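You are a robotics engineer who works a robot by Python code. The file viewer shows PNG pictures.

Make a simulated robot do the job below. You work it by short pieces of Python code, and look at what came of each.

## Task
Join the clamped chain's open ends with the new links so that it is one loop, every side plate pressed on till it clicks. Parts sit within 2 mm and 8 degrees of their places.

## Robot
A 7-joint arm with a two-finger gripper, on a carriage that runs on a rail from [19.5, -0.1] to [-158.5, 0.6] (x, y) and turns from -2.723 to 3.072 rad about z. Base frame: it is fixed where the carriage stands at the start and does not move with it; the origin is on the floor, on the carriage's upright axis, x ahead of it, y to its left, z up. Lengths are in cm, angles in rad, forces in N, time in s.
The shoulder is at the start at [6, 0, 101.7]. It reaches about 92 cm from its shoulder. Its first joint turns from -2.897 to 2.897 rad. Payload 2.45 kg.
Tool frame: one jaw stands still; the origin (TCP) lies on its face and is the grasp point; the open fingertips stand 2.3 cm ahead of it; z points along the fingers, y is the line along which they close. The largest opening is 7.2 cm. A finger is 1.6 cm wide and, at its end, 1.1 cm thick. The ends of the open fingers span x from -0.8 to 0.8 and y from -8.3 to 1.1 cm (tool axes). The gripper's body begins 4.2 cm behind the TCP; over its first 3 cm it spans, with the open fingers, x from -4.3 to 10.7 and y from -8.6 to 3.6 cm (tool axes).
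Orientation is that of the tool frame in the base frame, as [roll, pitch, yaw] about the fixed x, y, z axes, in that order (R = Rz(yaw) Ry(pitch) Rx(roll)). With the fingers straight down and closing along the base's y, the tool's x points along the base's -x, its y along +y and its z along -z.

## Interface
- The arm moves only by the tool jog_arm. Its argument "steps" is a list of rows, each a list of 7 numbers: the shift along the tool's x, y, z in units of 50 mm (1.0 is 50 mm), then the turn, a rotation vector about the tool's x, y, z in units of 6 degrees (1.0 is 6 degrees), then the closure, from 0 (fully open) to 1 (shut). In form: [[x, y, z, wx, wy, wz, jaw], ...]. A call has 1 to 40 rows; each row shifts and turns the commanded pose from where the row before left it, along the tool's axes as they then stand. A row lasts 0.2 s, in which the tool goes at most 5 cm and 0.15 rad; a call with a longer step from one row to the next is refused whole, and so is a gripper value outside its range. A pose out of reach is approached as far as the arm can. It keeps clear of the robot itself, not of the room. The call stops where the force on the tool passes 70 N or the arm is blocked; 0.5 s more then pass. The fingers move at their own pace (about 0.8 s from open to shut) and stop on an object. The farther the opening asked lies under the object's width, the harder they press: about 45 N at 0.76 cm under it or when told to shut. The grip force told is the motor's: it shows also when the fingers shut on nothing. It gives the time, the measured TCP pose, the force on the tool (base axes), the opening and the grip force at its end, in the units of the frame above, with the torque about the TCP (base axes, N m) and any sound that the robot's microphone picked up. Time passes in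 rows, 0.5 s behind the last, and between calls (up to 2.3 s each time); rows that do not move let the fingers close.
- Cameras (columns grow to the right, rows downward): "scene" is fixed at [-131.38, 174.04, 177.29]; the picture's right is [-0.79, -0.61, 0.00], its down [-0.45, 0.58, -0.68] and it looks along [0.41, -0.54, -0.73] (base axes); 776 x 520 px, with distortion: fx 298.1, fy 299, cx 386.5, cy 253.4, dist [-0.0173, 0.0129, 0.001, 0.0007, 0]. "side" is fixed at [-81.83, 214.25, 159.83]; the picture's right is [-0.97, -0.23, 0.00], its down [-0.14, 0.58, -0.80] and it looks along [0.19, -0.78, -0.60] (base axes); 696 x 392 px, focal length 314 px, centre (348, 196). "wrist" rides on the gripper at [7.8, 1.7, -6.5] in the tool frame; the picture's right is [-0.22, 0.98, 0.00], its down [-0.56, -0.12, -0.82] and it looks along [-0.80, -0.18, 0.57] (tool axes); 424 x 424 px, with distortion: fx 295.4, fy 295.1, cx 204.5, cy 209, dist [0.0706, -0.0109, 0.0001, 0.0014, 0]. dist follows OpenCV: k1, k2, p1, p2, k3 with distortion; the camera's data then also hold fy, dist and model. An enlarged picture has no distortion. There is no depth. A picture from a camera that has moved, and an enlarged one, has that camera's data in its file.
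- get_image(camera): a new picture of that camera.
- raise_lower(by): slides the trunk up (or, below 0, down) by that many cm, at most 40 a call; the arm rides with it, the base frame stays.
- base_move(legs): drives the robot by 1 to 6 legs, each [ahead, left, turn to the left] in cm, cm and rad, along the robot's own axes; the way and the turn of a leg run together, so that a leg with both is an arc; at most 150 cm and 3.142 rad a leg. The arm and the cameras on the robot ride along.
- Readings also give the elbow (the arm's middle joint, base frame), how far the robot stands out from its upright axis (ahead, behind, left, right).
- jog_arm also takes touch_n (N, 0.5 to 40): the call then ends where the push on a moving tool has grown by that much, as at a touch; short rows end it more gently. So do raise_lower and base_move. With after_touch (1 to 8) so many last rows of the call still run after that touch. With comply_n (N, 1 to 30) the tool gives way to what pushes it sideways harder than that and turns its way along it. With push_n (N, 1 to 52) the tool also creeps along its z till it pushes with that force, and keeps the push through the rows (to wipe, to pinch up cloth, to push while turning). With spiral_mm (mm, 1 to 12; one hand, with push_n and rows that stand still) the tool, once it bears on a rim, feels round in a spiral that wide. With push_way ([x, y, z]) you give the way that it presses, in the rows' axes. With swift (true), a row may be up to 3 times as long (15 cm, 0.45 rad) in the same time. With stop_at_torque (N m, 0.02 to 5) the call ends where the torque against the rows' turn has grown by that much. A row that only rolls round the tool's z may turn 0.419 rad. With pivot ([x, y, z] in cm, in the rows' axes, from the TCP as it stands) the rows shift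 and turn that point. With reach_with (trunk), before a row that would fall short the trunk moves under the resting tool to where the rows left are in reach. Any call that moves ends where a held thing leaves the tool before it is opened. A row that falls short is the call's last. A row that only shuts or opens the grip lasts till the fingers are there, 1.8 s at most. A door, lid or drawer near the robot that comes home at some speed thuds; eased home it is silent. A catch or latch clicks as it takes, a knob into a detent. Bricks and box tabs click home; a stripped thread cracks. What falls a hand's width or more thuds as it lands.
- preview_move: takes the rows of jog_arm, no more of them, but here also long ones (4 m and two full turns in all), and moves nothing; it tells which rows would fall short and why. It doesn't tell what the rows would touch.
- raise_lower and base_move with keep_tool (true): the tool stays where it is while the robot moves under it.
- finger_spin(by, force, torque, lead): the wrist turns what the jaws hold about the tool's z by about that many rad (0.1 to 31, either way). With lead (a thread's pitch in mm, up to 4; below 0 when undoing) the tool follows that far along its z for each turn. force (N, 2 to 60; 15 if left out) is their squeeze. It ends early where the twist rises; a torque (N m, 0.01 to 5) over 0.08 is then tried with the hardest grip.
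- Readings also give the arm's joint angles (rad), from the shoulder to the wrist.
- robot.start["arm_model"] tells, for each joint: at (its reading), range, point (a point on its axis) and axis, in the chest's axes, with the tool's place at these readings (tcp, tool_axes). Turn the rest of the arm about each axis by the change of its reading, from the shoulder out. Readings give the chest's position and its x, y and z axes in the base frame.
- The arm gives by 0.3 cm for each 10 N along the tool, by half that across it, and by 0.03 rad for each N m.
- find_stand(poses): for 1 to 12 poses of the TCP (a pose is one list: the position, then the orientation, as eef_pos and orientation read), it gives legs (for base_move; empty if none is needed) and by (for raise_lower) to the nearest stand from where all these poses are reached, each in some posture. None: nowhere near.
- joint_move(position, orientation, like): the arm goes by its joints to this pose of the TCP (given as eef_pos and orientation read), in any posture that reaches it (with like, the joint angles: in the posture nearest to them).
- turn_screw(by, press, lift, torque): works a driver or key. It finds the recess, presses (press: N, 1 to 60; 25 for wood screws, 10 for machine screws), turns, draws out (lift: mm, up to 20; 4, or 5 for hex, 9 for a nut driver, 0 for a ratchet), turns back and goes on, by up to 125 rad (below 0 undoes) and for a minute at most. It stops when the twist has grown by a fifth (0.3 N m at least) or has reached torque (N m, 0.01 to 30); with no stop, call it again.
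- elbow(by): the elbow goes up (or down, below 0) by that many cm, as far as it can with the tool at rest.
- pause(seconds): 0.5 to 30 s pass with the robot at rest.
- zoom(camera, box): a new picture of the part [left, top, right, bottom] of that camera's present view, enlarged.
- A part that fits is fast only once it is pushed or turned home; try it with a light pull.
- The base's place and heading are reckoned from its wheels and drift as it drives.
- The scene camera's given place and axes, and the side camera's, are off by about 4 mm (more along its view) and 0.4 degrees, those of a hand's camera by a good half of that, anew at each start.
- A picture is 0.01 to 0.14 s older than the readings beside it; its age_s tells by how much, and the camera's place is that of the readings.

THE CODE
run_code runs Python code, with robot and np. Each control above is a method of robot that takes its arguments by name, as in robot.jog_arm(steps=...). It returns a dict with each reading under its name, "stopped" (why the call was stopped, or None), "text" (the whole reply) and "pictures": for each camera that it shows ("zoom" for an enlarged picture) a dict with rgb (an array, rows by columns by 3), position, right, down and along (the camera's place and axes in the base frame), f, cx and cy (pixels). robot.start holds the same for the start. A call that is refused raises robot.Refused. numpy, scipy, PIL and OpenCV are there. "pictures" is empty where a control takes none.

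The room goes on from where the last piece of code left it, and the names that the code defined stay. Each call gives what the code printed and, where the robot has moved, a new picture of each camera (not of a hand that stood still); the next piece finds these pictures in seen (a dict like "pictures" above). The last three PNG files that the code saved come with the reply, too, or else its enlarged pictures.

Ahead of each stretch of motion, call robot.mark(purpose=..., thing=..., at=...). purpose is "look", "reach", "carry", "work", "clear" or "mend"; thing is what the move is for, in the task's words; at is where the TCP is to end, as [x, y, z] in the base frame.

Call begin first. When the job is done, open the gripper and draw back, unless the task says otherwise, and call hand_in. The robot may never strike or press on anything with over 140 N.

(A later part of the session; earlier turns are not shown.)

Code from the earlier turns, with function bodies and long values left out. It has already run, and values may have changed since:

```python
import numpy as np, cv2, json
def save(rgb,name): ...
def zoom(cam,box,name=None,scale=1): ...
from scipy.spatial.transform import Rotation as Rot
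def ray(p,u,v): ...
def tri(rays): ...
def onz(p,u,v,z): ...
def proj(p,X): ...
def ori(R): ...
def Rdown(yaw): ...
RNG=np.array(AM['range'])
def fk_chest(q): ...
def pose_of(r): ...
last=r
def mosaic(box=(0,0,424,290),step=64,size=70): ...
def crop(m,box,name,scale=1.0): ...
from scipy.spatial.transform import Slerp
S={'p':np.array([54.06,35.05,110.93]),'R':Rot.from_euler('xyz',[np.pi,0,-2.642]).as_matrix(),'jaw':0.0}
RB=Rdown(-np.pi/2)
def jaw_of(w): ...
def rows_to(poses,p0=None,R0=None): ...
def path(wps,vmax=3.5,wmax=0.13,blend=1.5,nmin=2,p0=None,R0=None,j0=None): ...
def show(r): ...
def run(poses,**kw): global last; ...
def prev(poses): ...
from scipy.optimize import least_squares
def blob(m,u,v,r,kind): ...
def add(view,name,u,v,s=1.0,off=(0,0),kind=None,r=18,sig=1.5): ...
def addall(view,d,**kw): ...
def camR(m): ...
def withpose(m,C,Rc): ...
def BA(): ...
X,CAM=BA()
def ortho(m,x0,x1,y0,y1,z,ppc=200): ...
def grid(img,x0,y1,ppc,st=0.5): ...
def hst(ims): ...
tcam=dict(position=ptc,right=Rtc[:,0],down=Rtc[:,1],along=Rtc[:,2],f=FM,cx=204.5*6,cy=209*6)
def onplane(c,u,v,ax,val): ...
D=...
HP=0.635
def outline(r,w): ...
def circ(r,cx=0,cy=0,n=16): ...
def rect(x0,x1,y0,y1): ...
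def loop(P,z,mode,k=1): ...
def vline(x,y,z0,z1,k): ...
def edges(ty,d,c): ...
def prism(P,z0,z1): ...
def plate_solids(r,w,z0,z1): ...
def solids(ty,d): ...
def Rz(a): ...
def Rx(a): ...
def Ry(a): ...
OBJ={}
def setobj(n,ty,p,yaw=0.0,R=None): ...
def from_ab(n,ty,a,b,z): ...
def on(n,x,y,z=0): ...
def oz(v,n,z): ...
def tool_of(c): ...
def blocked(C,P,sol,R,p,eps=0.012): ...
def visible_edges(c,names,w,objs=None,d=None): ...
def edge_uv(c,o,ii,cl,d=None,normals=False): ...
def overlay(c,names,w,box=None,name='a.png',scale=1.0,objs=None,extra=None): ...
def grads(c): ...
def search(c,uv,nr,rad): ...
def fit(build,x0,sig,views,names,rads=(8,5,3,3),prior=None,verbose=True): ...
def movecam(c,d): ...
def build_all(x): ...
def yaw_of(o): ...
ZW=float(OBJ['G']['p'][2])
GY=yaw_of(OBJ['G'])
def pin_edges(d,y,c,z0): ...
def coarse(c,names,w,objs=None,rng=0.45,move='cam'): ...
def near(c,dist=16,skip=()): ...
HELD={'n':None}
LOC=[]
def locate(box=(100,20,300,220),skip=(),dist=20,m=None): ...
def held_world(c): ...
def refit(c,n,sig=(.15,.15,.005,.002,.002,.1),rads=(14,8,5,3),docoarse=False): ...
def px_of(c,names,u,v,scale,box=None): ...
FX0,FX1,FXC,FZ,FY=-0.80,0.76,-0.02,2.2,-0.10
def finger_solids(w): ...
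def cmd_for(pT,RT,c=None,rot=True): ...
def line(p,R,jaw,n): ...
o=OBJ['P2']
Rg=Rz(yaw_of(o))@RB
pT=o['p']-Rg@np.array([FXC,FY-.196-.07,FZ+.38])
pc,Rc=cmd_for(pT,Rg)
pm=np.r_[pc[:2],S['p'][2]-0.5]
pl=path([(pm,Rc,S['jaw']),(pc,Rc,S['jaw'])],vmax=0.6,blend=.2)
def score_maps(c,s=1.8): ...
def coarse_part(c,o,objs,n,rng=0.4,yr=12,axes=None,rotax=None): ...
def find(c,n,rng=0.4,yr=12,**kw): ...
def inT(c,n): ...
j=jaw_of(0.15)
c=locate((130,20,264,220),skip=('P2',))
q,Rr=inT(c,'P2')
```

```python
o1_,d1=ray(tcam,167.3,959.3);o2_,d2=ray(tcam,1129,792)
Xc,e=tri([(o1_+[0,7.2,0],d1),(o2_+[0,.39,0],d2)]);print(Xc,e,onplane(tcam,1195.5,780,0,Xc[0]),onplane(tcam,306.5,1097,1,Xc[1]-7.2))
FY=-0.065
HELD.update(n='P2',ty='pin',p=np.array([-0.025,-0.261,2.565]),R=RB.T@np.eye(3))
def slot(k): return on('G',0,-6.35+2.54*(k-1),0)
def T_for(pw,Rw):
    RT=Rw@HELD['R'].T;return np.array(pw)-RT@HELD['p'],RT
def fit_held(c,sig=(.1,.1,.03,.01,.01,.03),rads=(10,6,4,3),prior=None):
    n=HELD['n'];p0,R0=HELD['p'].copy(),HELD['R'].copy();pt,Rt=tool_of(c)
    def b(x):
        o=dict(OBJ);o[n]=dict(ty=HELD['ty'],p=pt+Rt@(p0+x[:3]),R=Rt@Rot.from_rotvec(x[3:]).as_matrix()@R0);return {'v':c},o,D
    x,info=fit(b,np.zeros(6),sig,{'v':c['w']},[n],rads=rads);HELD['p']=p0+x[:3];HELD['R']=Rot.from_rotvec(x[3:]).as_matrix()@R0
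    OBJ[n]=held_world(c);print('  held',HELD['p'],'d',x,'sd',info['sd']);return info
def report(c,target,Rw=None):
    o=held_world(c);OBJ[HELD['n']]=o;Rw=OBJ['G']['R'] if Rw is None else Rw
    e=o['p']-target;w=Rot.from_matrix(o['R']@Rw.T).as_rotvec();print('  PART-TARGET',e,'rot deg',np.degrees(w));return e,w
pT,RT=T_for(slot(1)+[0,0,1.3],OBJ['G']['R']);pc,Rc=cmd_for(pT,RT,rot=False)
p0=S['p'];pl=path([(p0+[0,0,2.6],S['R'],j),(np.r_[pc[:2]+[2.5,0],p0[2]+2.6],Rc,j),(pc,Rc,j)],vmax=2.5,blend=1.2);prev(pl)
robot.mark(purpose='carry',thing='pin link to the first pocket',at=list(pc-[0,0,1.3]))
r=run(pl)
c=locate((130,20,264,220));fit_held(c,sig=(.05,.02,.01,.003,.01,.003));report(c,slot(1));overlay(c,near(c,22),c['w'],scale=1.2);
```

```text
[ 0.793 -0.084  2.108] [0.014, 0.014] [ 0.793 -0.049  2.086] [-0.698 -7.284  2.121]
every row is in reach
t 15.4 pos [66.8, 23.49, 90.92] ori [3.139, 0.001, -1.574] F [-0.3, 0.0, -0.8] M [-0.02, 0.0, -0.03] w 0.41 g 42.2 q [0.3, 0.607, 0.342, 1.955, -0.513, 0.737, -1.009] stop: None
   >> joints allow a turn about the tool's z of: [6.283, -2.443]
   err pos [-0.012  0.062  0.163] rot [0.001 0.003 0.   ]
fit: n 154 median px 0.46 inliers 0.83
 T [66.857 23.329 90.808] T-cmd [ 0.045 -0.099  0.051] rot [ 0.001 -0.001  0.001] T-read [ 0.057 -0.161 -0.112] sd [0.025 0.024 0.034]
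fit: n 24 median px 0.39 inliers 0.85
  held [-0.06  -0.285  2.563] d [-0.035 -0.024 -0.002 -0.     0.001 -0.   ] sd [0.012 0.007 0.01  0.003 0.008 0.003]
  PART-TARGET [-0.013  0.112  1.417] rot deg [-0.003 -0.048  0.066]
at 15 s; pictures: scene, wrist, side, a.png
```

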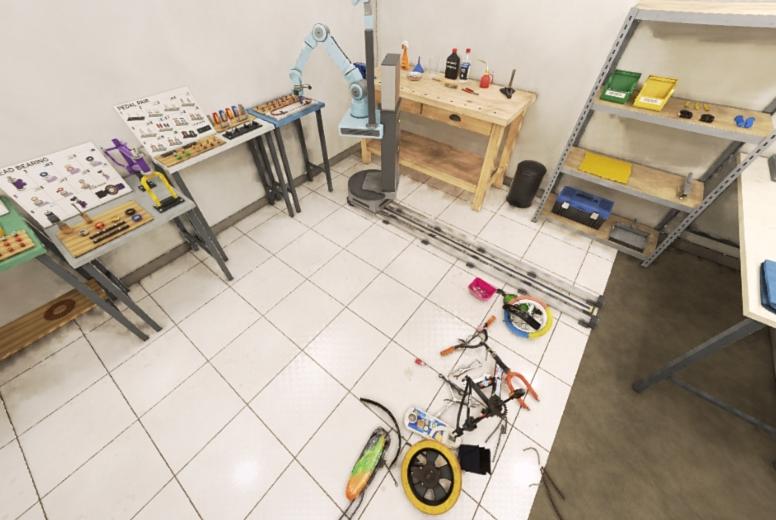

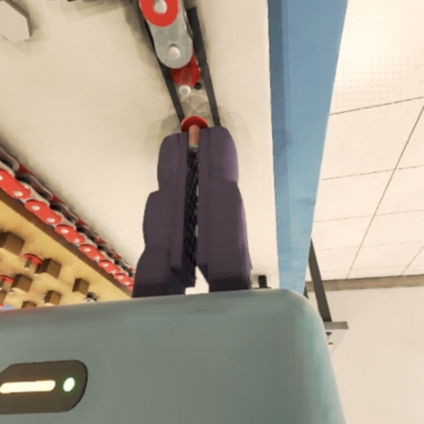

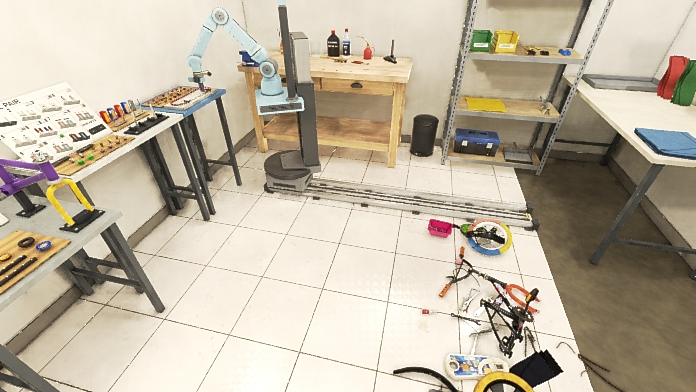

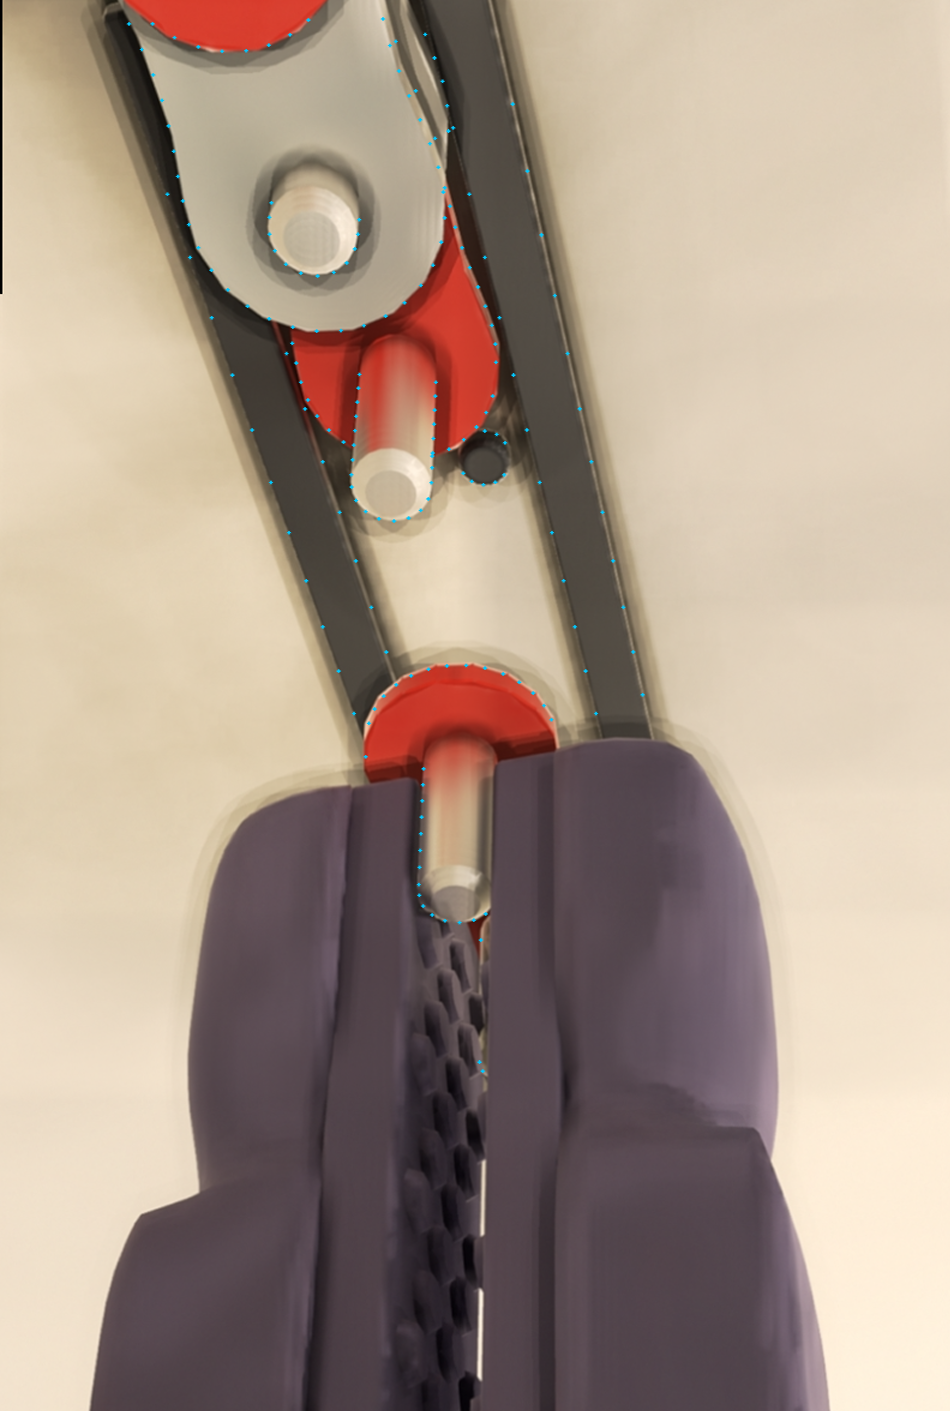

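```python
FX0,FX1,FXC,FZ,FY=-0.72,0.80,0.04,2.10,-0.06
def step(dp,n=4,dR=None,jaw=None,hold=0,**kw):
    R=S['R'] if dR is None else dR@S['R'];pl=line(S['p']+np.array(dp,float),R,S['jaw'] if jaw is None else jaw,n);pl+=[pl[-1]]*hold
    return run(pl,**kw)
e,w=report(c,slot(1))
r=step([-e[0],-e[1],-e[2]+0.3],n=5)
c=locate((130,20,264,220));fit_held(c,sig=(.03,.02,.01,.003,.01,.003));e,w=report(c,slot(1));overlay(c,near(c,22),c['w'],box=(900,200,1500,1000),scale=1.5);
```

```text
PART-TARGET [-0.013  0.112  1.417] rot deg [-0.003 -0.048  0.066]
t 16.7 pos [66.82, 23.33, 89.63] ori [3.139, 0.001, -1.574] F [0.2, 0.2, 0.6] M [0.0, 0.04, 0.0] w 0.41 g 42.1 q [0.295, 0.628, 0.332, 1.962, -0.517, 0.703, -0.993] stop: None
   >> joints allow a turn about the tool's z of: [6.283, -2.443]
   err pos [-0.005  0.014 -0.009] rot [0.001 0.003 0.   ]
fit: n 190 median px 0.82 inliers 0.78
 T [66.873 23.139 89.596] T-cmd [ 0.048 -0.177 -0.044] rot [-0.    -0.001 -0.   ] T-read [ 0.053 -0.191 -0.034] sd [0.021 0.019 0.027]
fit: n 21 median px 0.89 inliers 0.67
  held [-0.045 -0.284  2.563] d [ 0.015  0.002  0.    -0.     0.001  0.   ] sd [0.014 0.007 0.01  0.003 0.009 0.003]
  PART-TARGET [ 0.003 -0.098  0.205] rot deg [-0.173 -0.067 -0.023]
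at 17 s; pictures: scene, wrist, side, a.png
```

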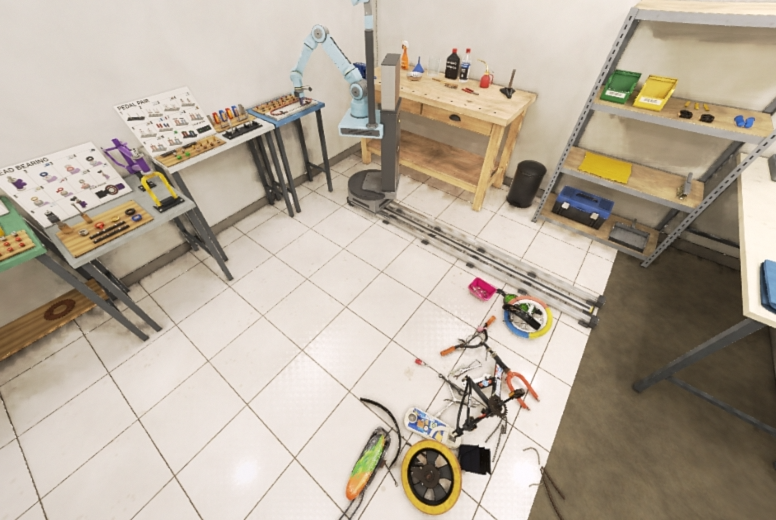

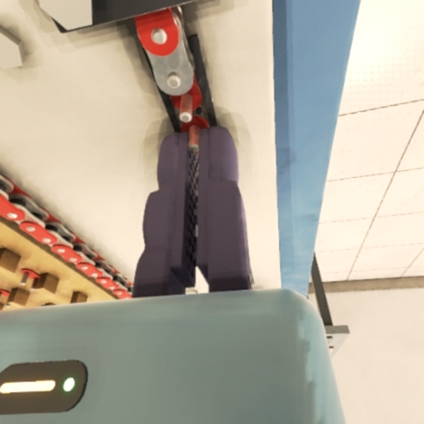

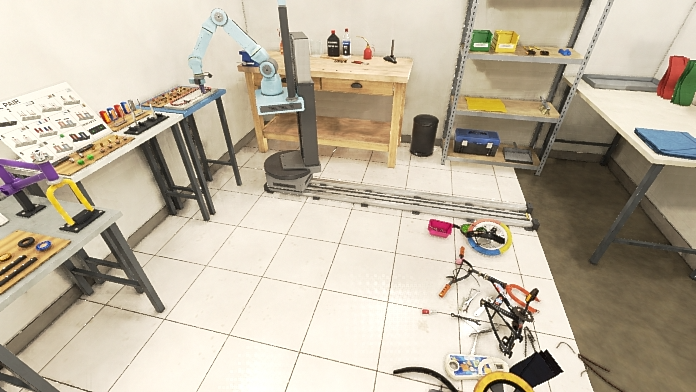

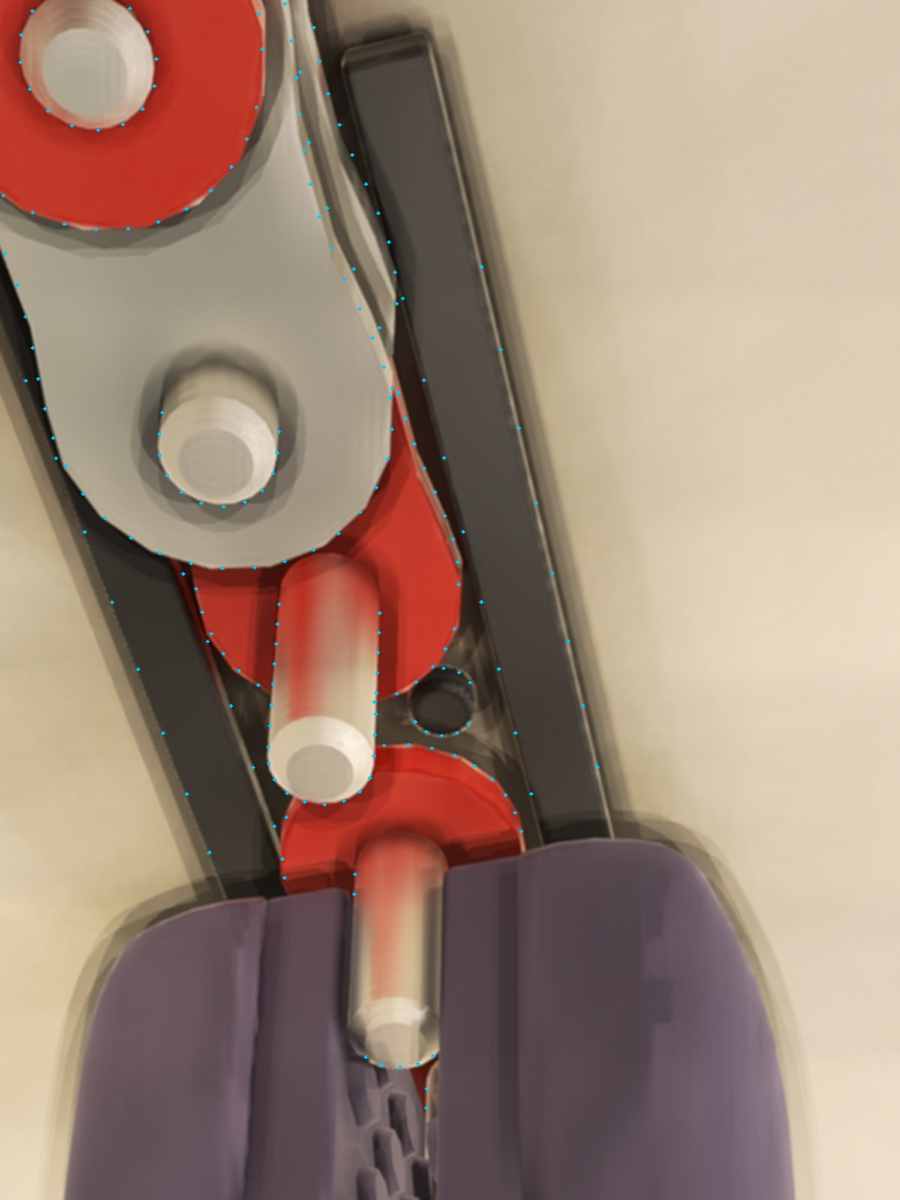

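```python
print(c['spread'])
r=step([-e[0],-e[1],-0.07],n=2)
c=locate((130,20,264,220));print(c['spread']);fit_held(c,sig=(.02,.01,.005,.003,.01,.003));e,w=report(c,slot(1))
```

```text
0.0
t 17.2 pos [66.77, 23.43, 89.64] ori [3.139, 0.001, -1.574] F [0.6, 0.0, -0.3] M [0.01, -0.01, -0.01] w 0.41 g 42.2 q [0.293, 0.63, 0.33, 1.96, -0.518, 0.705, -0.991] stop: None
   >> joints allow a turn about the tool's z of: [6.283, -2.443]
   err pos [-0.052  0.016  0.071] rot [0.001 0.003 0.   ]
fit: n 186 median px 0.72 inliers 0.75
 T [66.918 23.299 89.588] T-cmd [ 0.096 -0.115  0.019] rot [ 0.001 -0.003  0.   ] T-read [ 0.148 -0.131 -0.052] sd [0.021 0.019 0.027]
0.0
fit: n 23 median px 0.61 inliers 0.78
  held [-0.039 -0.284  2.563] d [ 0.006 -0.     0.    -0.     0.002  0.   ] sd [0.01  0.005 0.005 0.003 0.009 0.003]
  PART-TARGET [0.05  0.059 0.198] rot deg [-0.192 -0.137  0.015]
at 17 s; pictures: scene, wrist, side, 228_zoom.png, 229_zoom.png, 230_zoom.png
```

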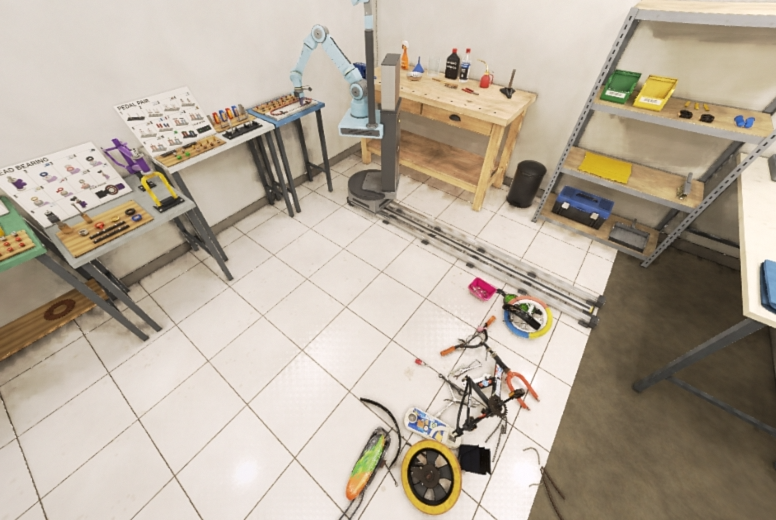

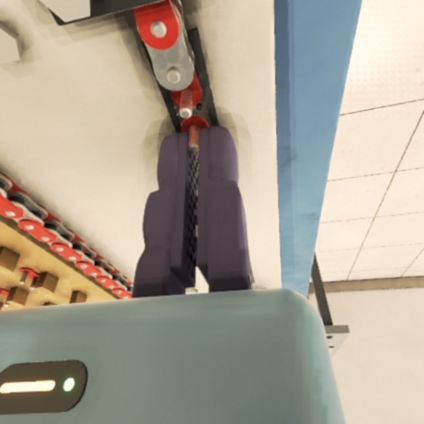

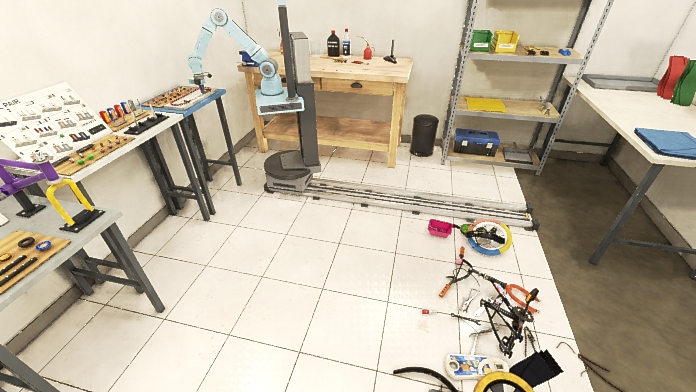

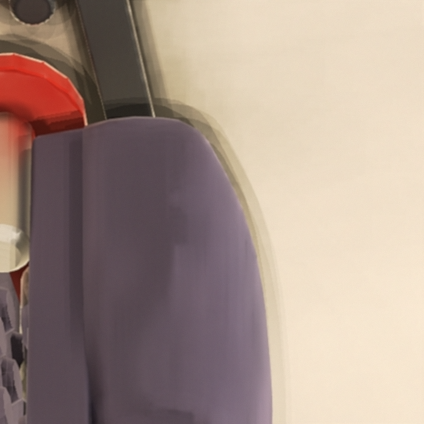

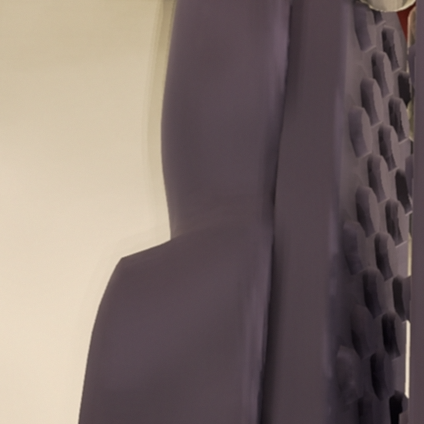

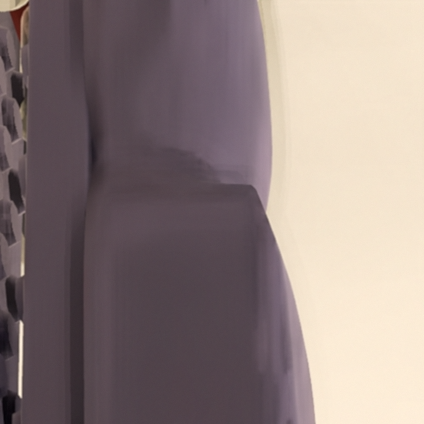

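```python
def blank(): save(np.zeros((8,8,3),np.uint8),'a.png')
r=step([-0.025,-0.04,-0.24],n=3,hold=2)
c=locate((130,20,264,220));fit_held(c,sig=(.02,.01,.01,.003,.02,.003));e,w=report(c,slot(1));overlay(c,near(c,22),c['w'],box=(900,400,1500,1000),scale=1.8);
```

```text
t 18.3 pos [66.86, 23.46, 89.42] ori [3.139, 0.001, -1.574] F [0.0, 0.3, 1.4] M [-0.02, -0.03, 0.02] w 0.41 g 42.0 q [0.291, 0.632, 0.328, 1.965, -0.518, 0.696, -0.988] stop: None
   >> mean force: [-0.54, -0.46, 0.7]
   >> joints allow a turn about the tool's z of: [6.283, -2.443]
   err pos [0.063 0.086 0.091] rot [0.001 0.003 0.   ]
fit: n 193 median px 0.8 inliers 0.77
 T [66.832 23.214 89.375] T-cmd [ 0.035 -0.16   0.046] rot [-0.    -0.003  0.001] T-read [-0.028 -0.246 -0.045] sd [0.02  0.018 0.026]
fit: n 19 median px 0.93 inliers 0.67
  held [-0.042 -0.283  2.562] d [-0.004  0.    -0.001  0.     0.007  0.   ] sd [0.015 0.006 0.01  0.003 0.012 0.003]
  PART-TARGET [-0.036 -0.024 -0.015] rot deg [-0.639 -0.125  0.008]
at 18 s; pictures: scene, wrist, side, a.png
```

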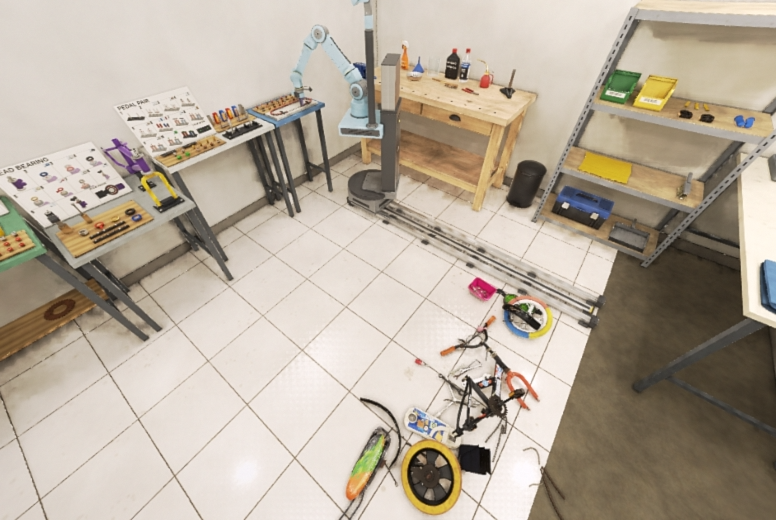

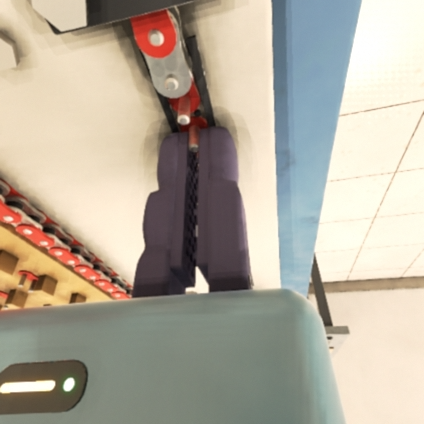

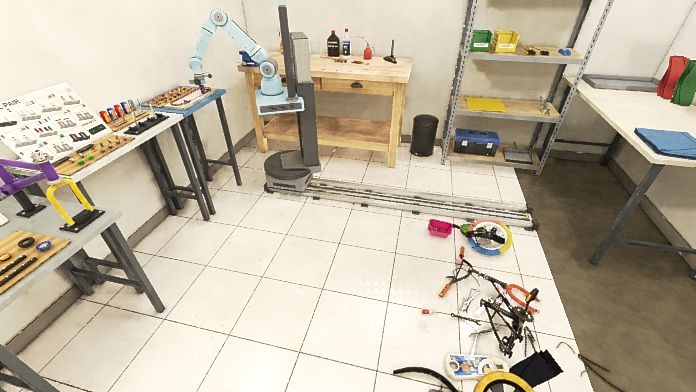

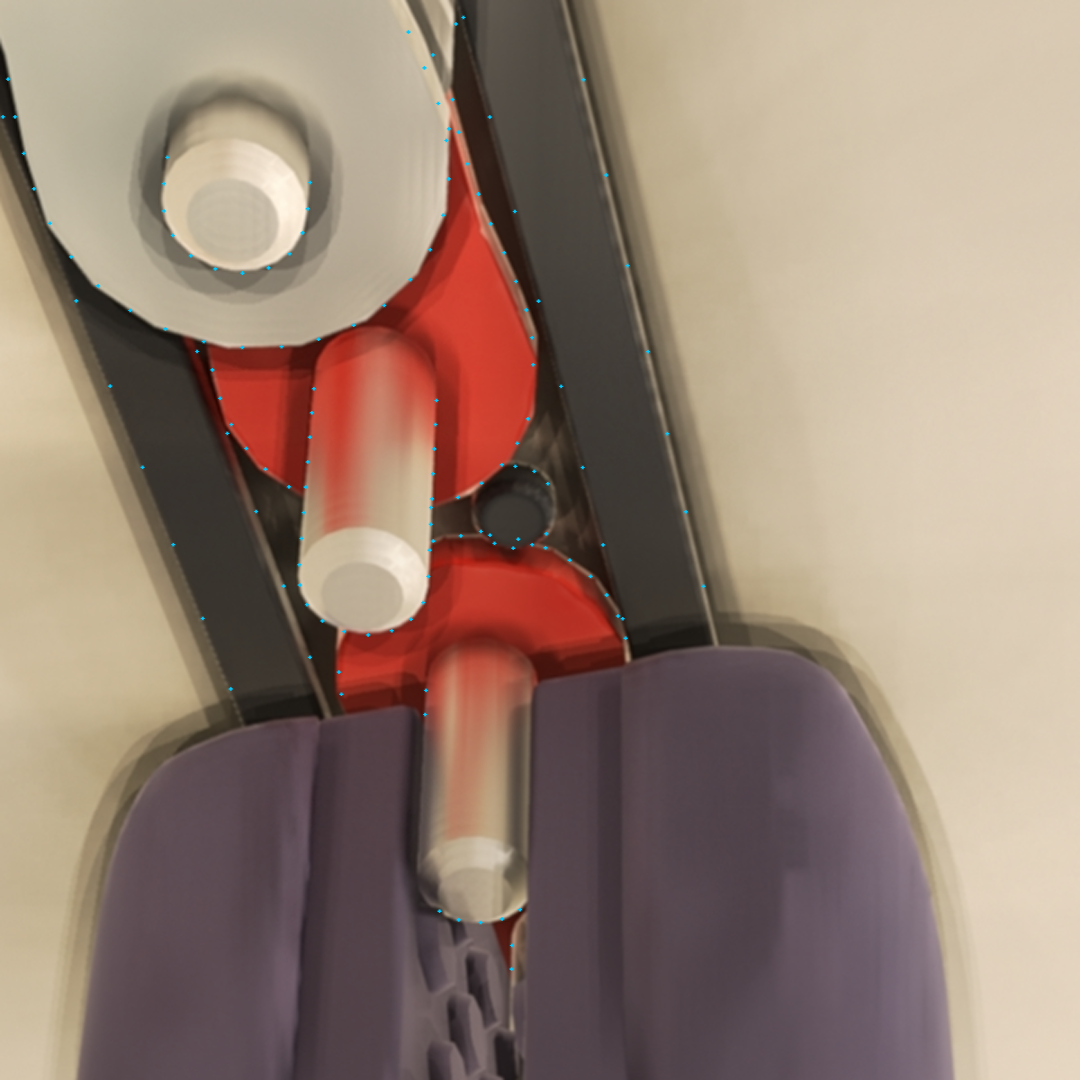

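```python
setobj('P2','pin',np.r_[OBJ['P2']['p'][:2],ZW],GY);HELD['n']=None
p0=S['p'].copy();R0=S['R'];jo=jaw_of(1.3)
robot.mark(purpose='clear',thing='pin link in the first pocket',at=list(p0+[-.35,0,2.2]))
pl=[(p0,R0,jo),(p0+[-.15,0,.02],R0,jo),(p0+[-.35,0,.15],R0,jo),(p0+[-.4,0,.7],R0,jo),(p0+[-.4,0,1.6],R0,jo),(p0+[-.3,0,2.2],R0,jo)]
r=run(pl)
c=locate((130,0,264,200),skip=('P2',));find(c,'P2',rng=.2,yr=4,sig=(.1,.1,.02,.03,.03,.05));print(OBJ['P2']['p']-slot(1));overlay(c,near(c,22),c['w'],scale=1.1);
```

```text
t 20.2 pos [66.56, 23.38, 91.6] ori [3.139, 0.001, -1.574] F [0.6, 0.4, 0.6] M [0.0, -0.01, 0.01] w 1.27 g 0.1 q [0.305, 0.59, 0.347, 1.962, -0.51, 0.749, -1.019] stop: None
   >> joints allow a turn about the tool's z of: [6.283, -2.443]
   err pos [0.063 0.006 0.071] rot [0.001 0.003 0.   ]
fit: n 216 median px 0.68 inliers 0.76
 T [66.621 23.186 91.474] T-cmd [ 0.124 -0.188 -0.055] rot [ 0.    -0.003  0.001] T-read [ 0.061 -0.194 -0.126] sd [0.026 0.025 0.034]
fit: n 84 median px 0.4 inliers 0.83
  P2 [67.195 23.265 86.831] yaw -0.14 up [ 0.    -0.002  1.   ] moved [-0.007 -0.01   0.003] sd [0.006 0.017 0.018 0.01  0.007 0.005]
  total move [0.073 0.01  0.003]
[ 0.037 -0.014  0.003]
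at 20 s; pictures: scene, wrist, side, a.png
```

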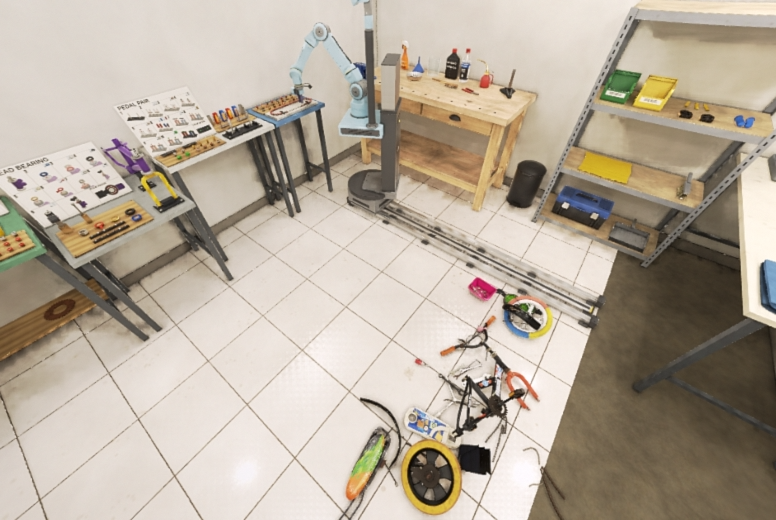

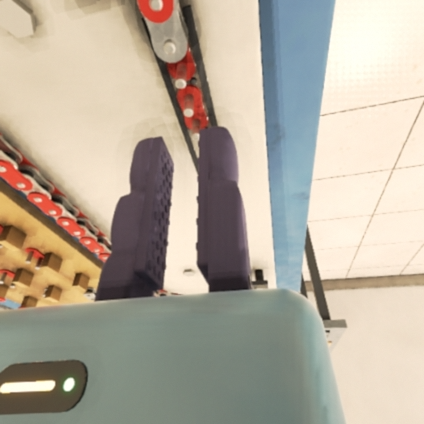

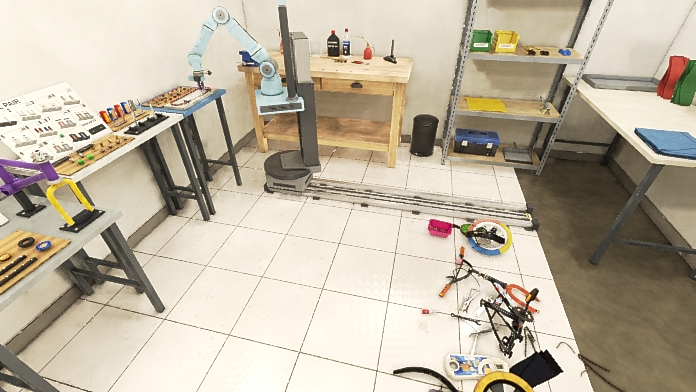

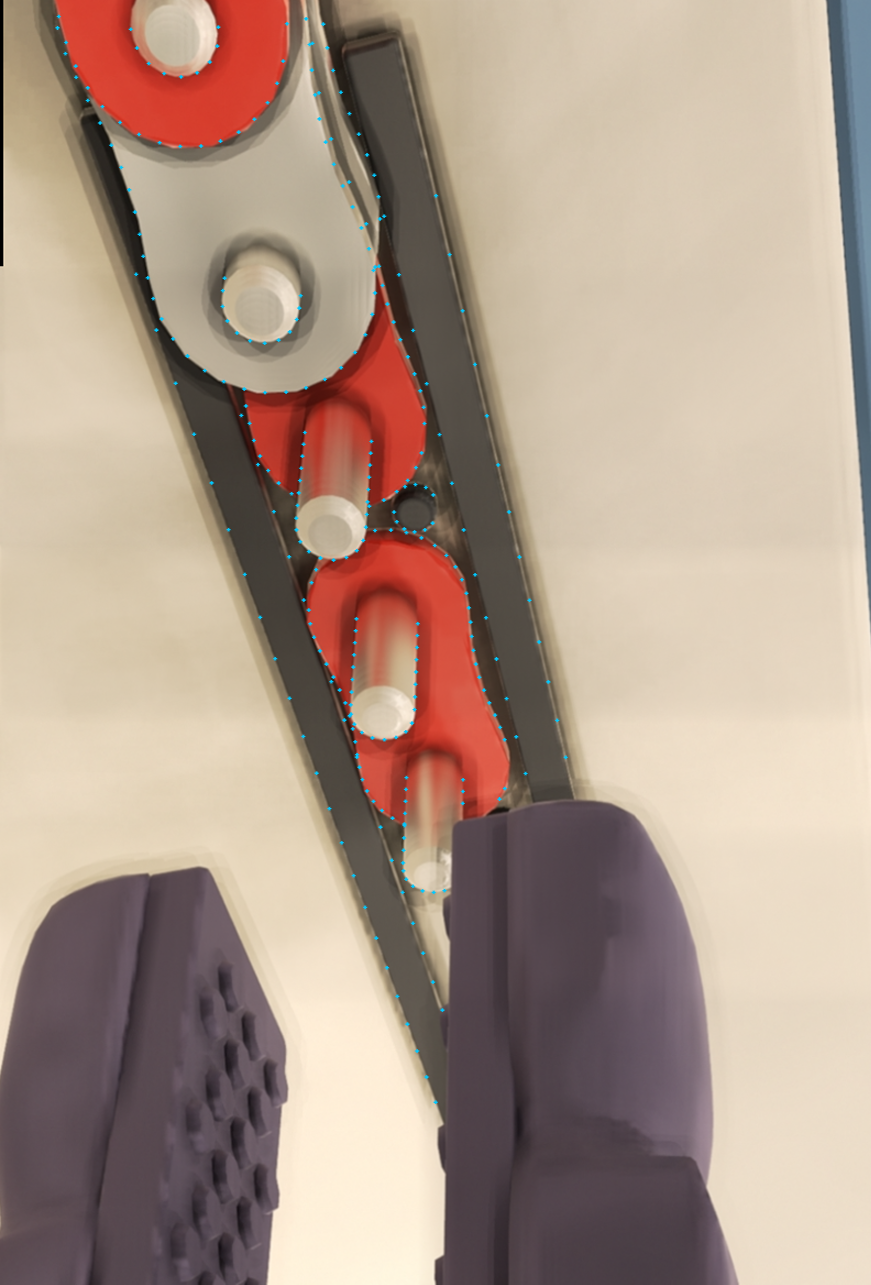

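```python
setobj('P2','pin',np.r_[OBJ['P2']['p'][:2],ZW],yaw_of(OBJ['P2']))
RL2=Rdown(0);RL1=Rdown(np.pi);RA=Rdown(np.pi/2)
def tcp_for(tip,R): return np.array(tip,float)-R@[0,0,2.2]
def test(seq):
    pl=[(tcp_for(t,R),R,0.5) for t,R in seq];r=robot.preview_move(steps=rows_to(pl));return r['text'].replace('\n',' | ')
print('I3 L2',test([([87.3,23,86.3],Rz(.09)@RL2)]))
for th in(15,20,24):
    print('P3',th,test([([87.3,23,89],RL2),([86.3,26,86.1],Rz(-.1)@Ry(np.radians(th))@RL2)]))
Rh=Ry(np.radians(-88))@RL2
print('P3 place',test([([87.3,23,89],RL2),([86.3,26,86.1],Rz(-.1)@Ry(np.radians(20))@RL2),([78,27,95],Ry(np.radians(-30))@RL2),([67.4,27.5,90],Rh),([67.4,27.5,87.9],Rh)]))
for P in([93.2,17.8,87.2],[93.2,22.5,87.2],[93,27,87.2],[92.4,31.8,87.2],[85.2,45.6,86.2],[90.3,38.5,86.2],[89.9,34,86.2],[84.8,35,86.2]):
    print(P,round(np.hypot(P[0]-24.6,P[1]-2.8),1),test([(P,RB)]))
print('edges',onz(CAM['m2'],1549/.8,200/.8,ZW),onz(CAM['m2'],1440/.8,1260/.8,ZW))
for z in(84.8,85,85.2): print(z,onz(CAM['m1'],340,32+120,z),onz(CAM['m1'],1675,412+120,z),onz(CAM['m1'],1140,22+120,z),onz(CAM['m1'],1675,188+120,z),onz(CAM['m2'],1525/.8,1258/.8,z))
```

```text
I3 L2 every row is in reach
P3 15 every row is in reach
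P3 20 would fall short: row 2 (row 2: joint 7 at its end (1 is at the shoulder); short by 1.5 cm and 0.122 rad; another posture of the arm reaches the last pose; with reach_with the robot looks for a place from which the rows are in reach)
P3 24 would fall short: row 2 (row 2: joint 7 at its end (1 is at the shoulder); short by 2.1 cm and 0.209 rad; another posture of the arm reaches the last pose; with reach_with the robot looks for a place from which the rows are in reach)
P3 place would fall short: row 2 (row 2: joint 7 at its end (1 is at the shoulder); short by 1.5 cm and 0.122 rad; another posture of the arm reaches the last pose; with reach_with the robot looks for a place from which the rows are in reach)
[93.2, 17.8, 87.2] 70.2 every row is in reach
[93.2, 22.5, 87.2] 71.4 every row is in reach
[93, 27, 87.2] 72.6 every row is in reach
[92.4, 31.8, 87.2] 73.7 would fall short: row 1 (row 1: the arm is stretched; short by 0.6 cm and 0.0 rad; no clear posture reaches the last pose from here; it does with the tool turned by [0.0, -0.524, 0.0] rad about the base axes; with reach_with the robot looks for a place from which the rows are in reach)
[85.2, 45.6, 86.2] 74.2 would fall short: row 1 (row 1: the arm is stretched; short by 1.0 cm and 0.0 rad; no clear posture reaches the last pose from here; it does with the tool turned by [0.0, -0.524, 0.0] rad about the base axes; with reach_with the robot looks for a place from which the rows are in reach)
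[90.3, 38.5, 86.2] 74.8 would fall short: row 1 (row 1: the arm is stretched; short by 1.6 cm and 0.0 rad; no clear posture reaches the last pose from here; it does with the tool turned by [0.0, -0.524, 0.0] rad about the base axes; with reach_with the robot looks for a place from which the rows are in reach)
[89.9, 34, 86.2] 72.4 every row is in reach
[84.8, 35, 86.2] 68.3 every row is in reach
edges [64.18  21.662 86.828] [64.229 48.993 86.828]
84.8 [64.14  22.137 84.8  ] [64.268 47.337 84.8  ] [60.207 35.178 84.8  ] [60.205 45.196 84.8  ] [61.243 54.074 84.8  ]
85 [64.031 22.202 85.   ] [64.159 47.248 85.   ] [60.123 35.163 85.   ] [60.121 45.121 85.   ] [61.325 53.609 85.   ]
85.2 [63.923 22.268 85.2  ] [64.05  47.159 85.2  ] [60.039 35.149 85.2  ] [60.037 45.045 85.2  ] [61.407 53.145 85.2  ]
at 20 s; pictures: scene, wrist, side
```

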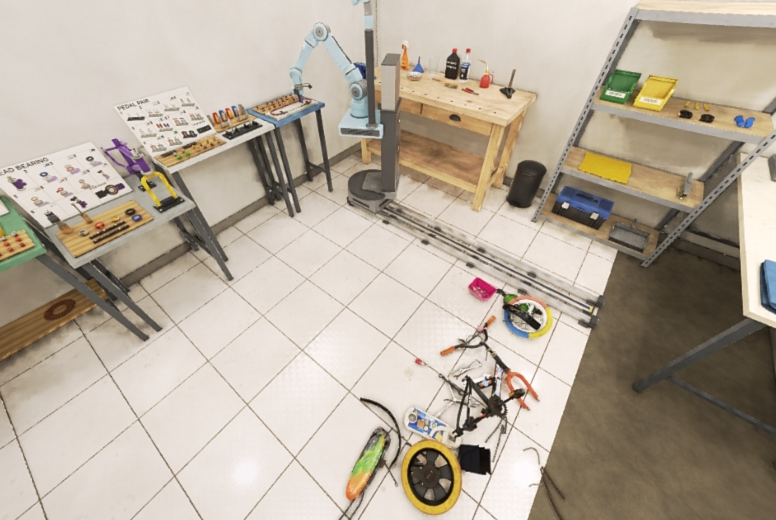

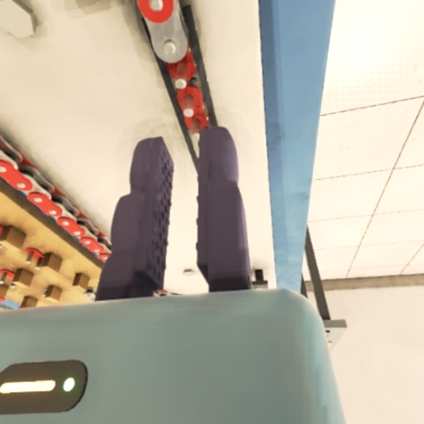

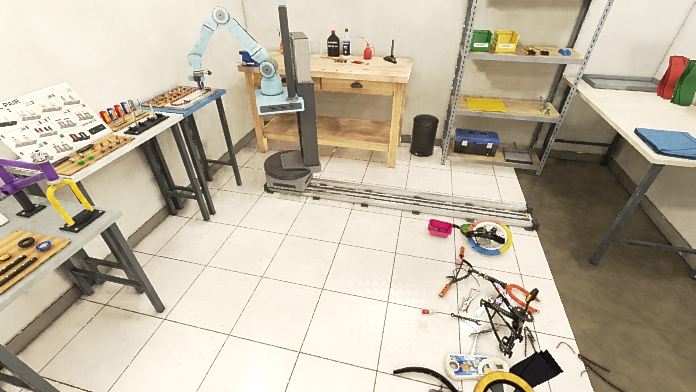

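```python
CHP=np.array([19.3,-0.1,101.7]);CHR=Rz(0.4997)
def fk(q):
    p,R,pts=fk_chest(q);return CHP+CHR@p,CHR@R,CHP+pts@CHR.T
for L in LOC: print(fk(L['q'])[0]-L['p'],Rot.from_matrix(fk(L['q'])[1]@L['R'].T).as_rotvec())
def ik(p,R,qi,q3=None):
    def f(q):
        a,B,_=fk(q);return np.r_[a-p,30*Rot.from_matrix(B@R.T).as_rotvec(),0.02*(q-qi),0 if q3 is None else 3*(q[2]-q3)]
    s=least_squares(f,np.clip(qi,RNG[:,0]+.011,RNG[:,1]-.011),bounds=(RNG[:,0]+.01,RNG[:,1]-.01));return s.x,np.linalg.norm(s.fun[:6])
for th in(15,20,23):
    R=Rz(-.1)@Ry(np.radians(th))@RL2
    for q3 in(.3,0,-.3,-.6):
        q,e=ik(tcp_for([86.3,26,86.1],R),R,np.array([.3,1.1,0,.7,0,1.8,-2.8]),q3);print(th,q3,q,round(e,3),fk(q)[2][3])
for q3 in(.3,0,-.3):
    q,e=ik(tcp_for([67.4,27.5,87.9],Rh),Rh,np.array([.3,.9,0,2,0,-1,-2.8]),q3);print('place',q3,q,round(e,3),fk(q)[2][3],fk(q)[2][5])
print(last['elbow'])
print('P3 place',test([([87.3,23,89],RL2),([86.3,26,86.1],Rz(-.1)@Ry(np.radians(15))@RL2),([78,27,95],Ry(np.radians(-30))@RL2),([67.4,27.5,90],Rh),([67.4,27.5,87.9],Rh)]))
blank()
```

```text
[-0.017  0.106  0.139] [0.002 0.001 0.   ]
[-0.01   0.129  0.127] [ 0.002  0.002 -0.001]
[-0.037  0.109  0.047] [-0.001  0.005 -0.001]
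[-0.03   0.108  0.054] [-0.001  0.007 -0.001]
[-0.035  0.106  0.065] [ 0.001  0.004 -0.001]
[-0.051  0.14   0.028] [ 0.001  0.005 -0.002]
[-0.022  0.226  0.069] [0.004 0.004 0.001]
[-0.034  0.071  0.013] [ 0.     0.006 -0.002]
[-0.059  0.149  0.019] [0.002 0.006 0.001]
[-0.084  0.122  0.018] [ 0.001  0.006 -0.001]
15 0.3 [ 0.391  1.214  0.653  0.831 -1.011  1.727 -2.992] 0.918 [ 63.182   9.337 113.012]
15 0 [ 0.371  1.19   0.574  0.854 -0.922  1.684 -2.992] 1.221 [ 62.852   9.839 113.805]
15 -0.3 [ 0.353  1.171  0.513  0.874 -0.854  1.65  -2.992] 1.501 [ 62.568  10.283 114.417]
15 -0.6 [ 0.337  1.156  0.462  0.89  -0.799  1.623 -2.992] 1.763 [ 62.316  10.691 114.912]
20 0.3 [ 0.435  1.272  0.821  0.801 -1.177  1.851 -2.992] 2.064 [ 63.859   8.128 111.167]
20 0 [ 0.417  1.246  0.74   0.817 -1.085  1.809 -2.992] 2.275 [ 63.598   8.577 111.951]
20 -0.3 [ 0.401  1.226  0.672  0.832 -1.01   1.775 -2.992] 2.492 [ 63.358   8.99  112.601]
20 -0.6 [ 0.387  1.209  0.615  0.846 -0.947  1.745 -2.992] 2.707 [ 63.135   9.376 113.151]
23 0.3 [ 0.454  1.298  0.893  0.795 -1.243  1.908 -2.992] 2.857 [ 64.123   7.559 110.338]
23 0 [ 0.439  1.274  0.817  0.806 -1.157  1.87  -2.992] 3.02 [ 63.907   7.962 111.06 ]
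23 -0.3 [ 0.424  1.254  0.752  0.819 -1.084  1.837 -2.992] 3.197 [ 63.701   8.342 111.685]
23 -0.6 [ 0.411  1.237  0.694  0.83  -1.021  1.809 -2.992] 3.379 [ 63.505   8.703 112.229]
place 0.3 [-0.07   1.013  0.3    2.353  1.632 -2.358 -2.31 ] 0.0 [ 54.59   23.329 120.095] [47.053 27.516 88.614]
place 0 [-0.333  0.979 -0.     2.353  1.524 -2.046 -2.313] 0.0 [ 48.662  29.283 121.166] [47.053 27.516 88.614]
place -0.3 [-0.597  1.013 -0.3    2.353  1.429 -1.758 -2.282] 0.0 [ 42.168  34.618 120.095] [47.053 27.516 88.614]
[49.47, 9.09, 133.4]
P3 place every row is in reach
at 20 s; pictures: scene, wrist, side, a.png
```

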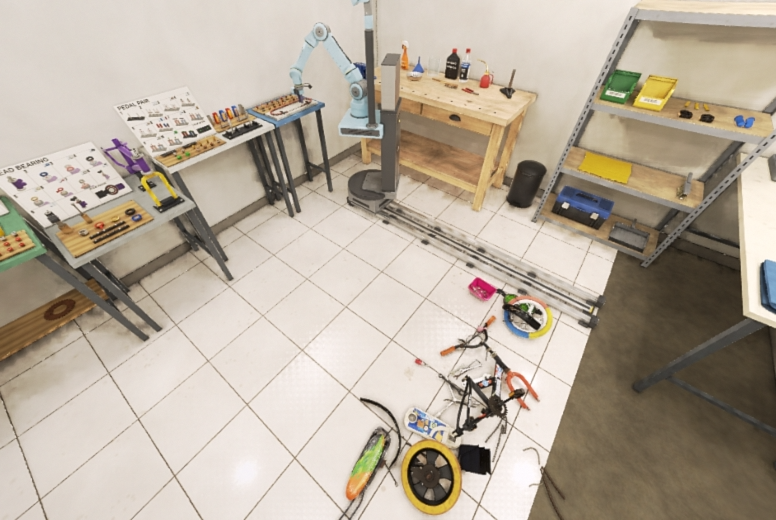

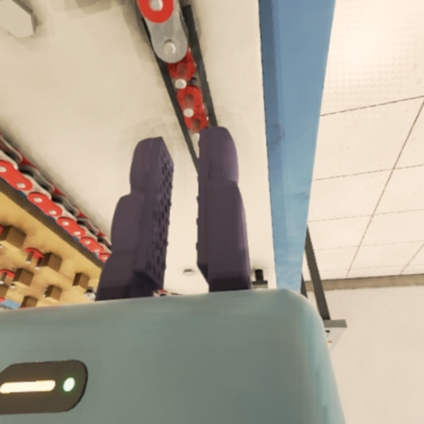

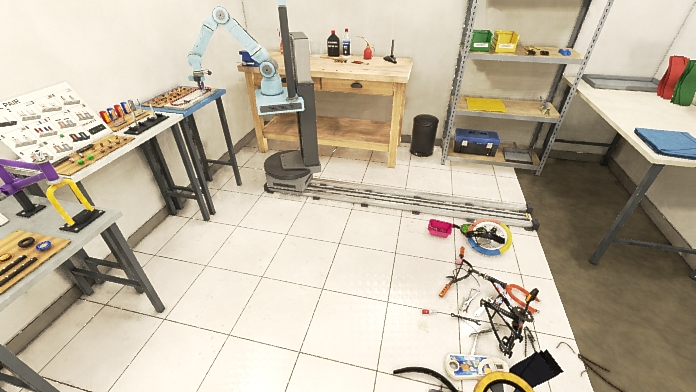

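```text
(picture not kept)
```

```python
def scan(tip,R,n=40):
    sols=[];rs=np.random.RandomState(0)
    for i in range(n):
        qi=rs.uniform(RNG[:,0],RNG[:,1]);qi[0]*=.3;qi[1]=1.0;qi[3]=.8;qi[2]*=.6
        q,e=ik(tcp_for(tip,R),R,qi)
        if e<.02: sols.append(q)
    return sorted(sols,key=lambda q:(round(q[6]),q[2]))
for th in(15,20):
    R=Rz(-.1)@Ry(np.radians(th))@RL2
    for q in scan([86.3,26,86.1],R,24): print(th,q,fk(q)[2][3])
blank()
```

```text
15 [-0.158  1.506 -1.56   0.745 -0.716 -2.389  0.915] [ 58.963  24.512 104.274]
15 [-0.036  1.254 -0.693  0.745 -1.808 -1.895  0.771] [ 59.766  20.838 111.544]
15 [ 0.052  1.205 -0.381  0.745 -2.131 -1.802  0.827] [ 60.492  18.452 112.916]
15 [ 0.07   1.198 -0.32   0.745 -2.191 -1.79   0.842] [ 60.647  17.962 113.09 ]
15 [ 0.476  1.376  1.166  0.745  2.852 -2.001  1.459] [ 64.59    7.235 108.062]
15 [ 0.476  1.376  1.166  0.745  2.852 -2.001  1.459] [ 64.59    7.235 108.062]
15 [ 0.476  1.376  1.166  0.745  2.852 -2.001  1.459] [ 64.59    7.235 108.062]
15 [-0.154  1.46  -1.422  0.744  0.56   2.286  2.33 ] [ 58.937  24.345 105.648]
15 [ 0.492  1.422  1.308  0.745  2.761 -2.077  1.531] [ 64.824   6.778 106.75 ]
15 [ 0.5    1.56   1.717  0.745  2.544 -2.346  1.751] [ 65.15    6.545 102.691]
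15 [ 0.023  1.217 -0.477  0.744 -0.042  1.826  2.798] [ 60.256  19.214 112.572]
15 [ 0.075  1.197 -0.305  0.744 -0.177  1.787  2.875] [ 60.69   17.836 113.122]
20 [-0.061  1.487 -1.438  0.552 -0.717 -2.48   1.09 ] [ 60.882  21.081 104.581]
20 [ 0.052  1.313 -0.563  0.552 -1.784 -2.094  0.966] [ 61.584  18.26  108.917]
20 [ 0.121  1.284 -0.257  0.552 -2.095 -2.029  1.008] [ 62.074  16.659 109.613]
20 [ 0.123  1.284 -0.248  0.552 -2.104 -2.027  1.01 ] [ 62.091  16.605 109.627]
20 [-0.06   1.484 -1.424  0.551  0.479  2.471  2.301] [ 60.886  21.059 104.667]
20 [ 0.423  1.473  1.378  0.552  2.852 -2.287  1.576] [ 64.629   9.608 104.943]
20 [ 0.423  1.473  1.378  0.552  2.852 -2.287  1.576] [ 64.629   9.608 104.943]
20 [ 0.423  1.473  1.378  0.552  2.852 -2.287  1.576] [ 64.629   9.609 104.943]
20 [ 0.423  1.473  1.378  0.552  2.852 -2.287  1.576] [ 64.629   9.609 104.943]
20 [ 0.423  1.569  1.764  0.551  2.637 -2.504  1.764] [ 64.749   9.622 102.523]
20 [ 0.07   1.304 -0.483  0.551 -0.13   2.074  2.712] [ 61.708  17.854 109.139]
20 [ 0.105  1.289 -0.323  0.551 -0.255  2.04   2.772] [ 61.965  17.016 109.496]
at 20 s; pictures: a.png
```

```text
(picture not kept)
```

```python
pT,RT=LOC[-1]['p'],LOC[-1]['R']
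def zoom_at(cam,P,half,name,scale=1.5,pts=None):
    c0=robot.start['pictures'][cam];u,v=proj(c0,np.array(P,float))[0];H,W=c0['rgb'].shape[:2];z=zoom(cam,[u-half*W/H,v-half,u+half*W/H,v+half])
    im=cv2.resize(z['rgb'],None,fx=scale,fy=scale,interpolation=cv2.INTER_CUBIC)
    if pts is not None:
        for u,v in proj(z,pts): cv2.circle(im,(int(u*scale),int(v*scale)),3,(255,0,0),-1)
    if name: save(im,name)
    return z,im
pts=np.array([[0,0,2.2],[-4.3,0,-4.2],[-4.3,0,-7.2],[0,0,-4.2],[-2.3,3.6,-4.2],[2.3,3.6,-4.2],[-2.3,-8.6,-4.2],[10.7,1.7,-4.2]])@RT.T+pT
zoom_at('scene',pT+[0,0,6],22,'a.png',1.5,pts);zoom_at('side',pT+[0,0,6],22,'b.png',2,pts);
```

```text
at 20 s; pictures: a.png, b.png
```

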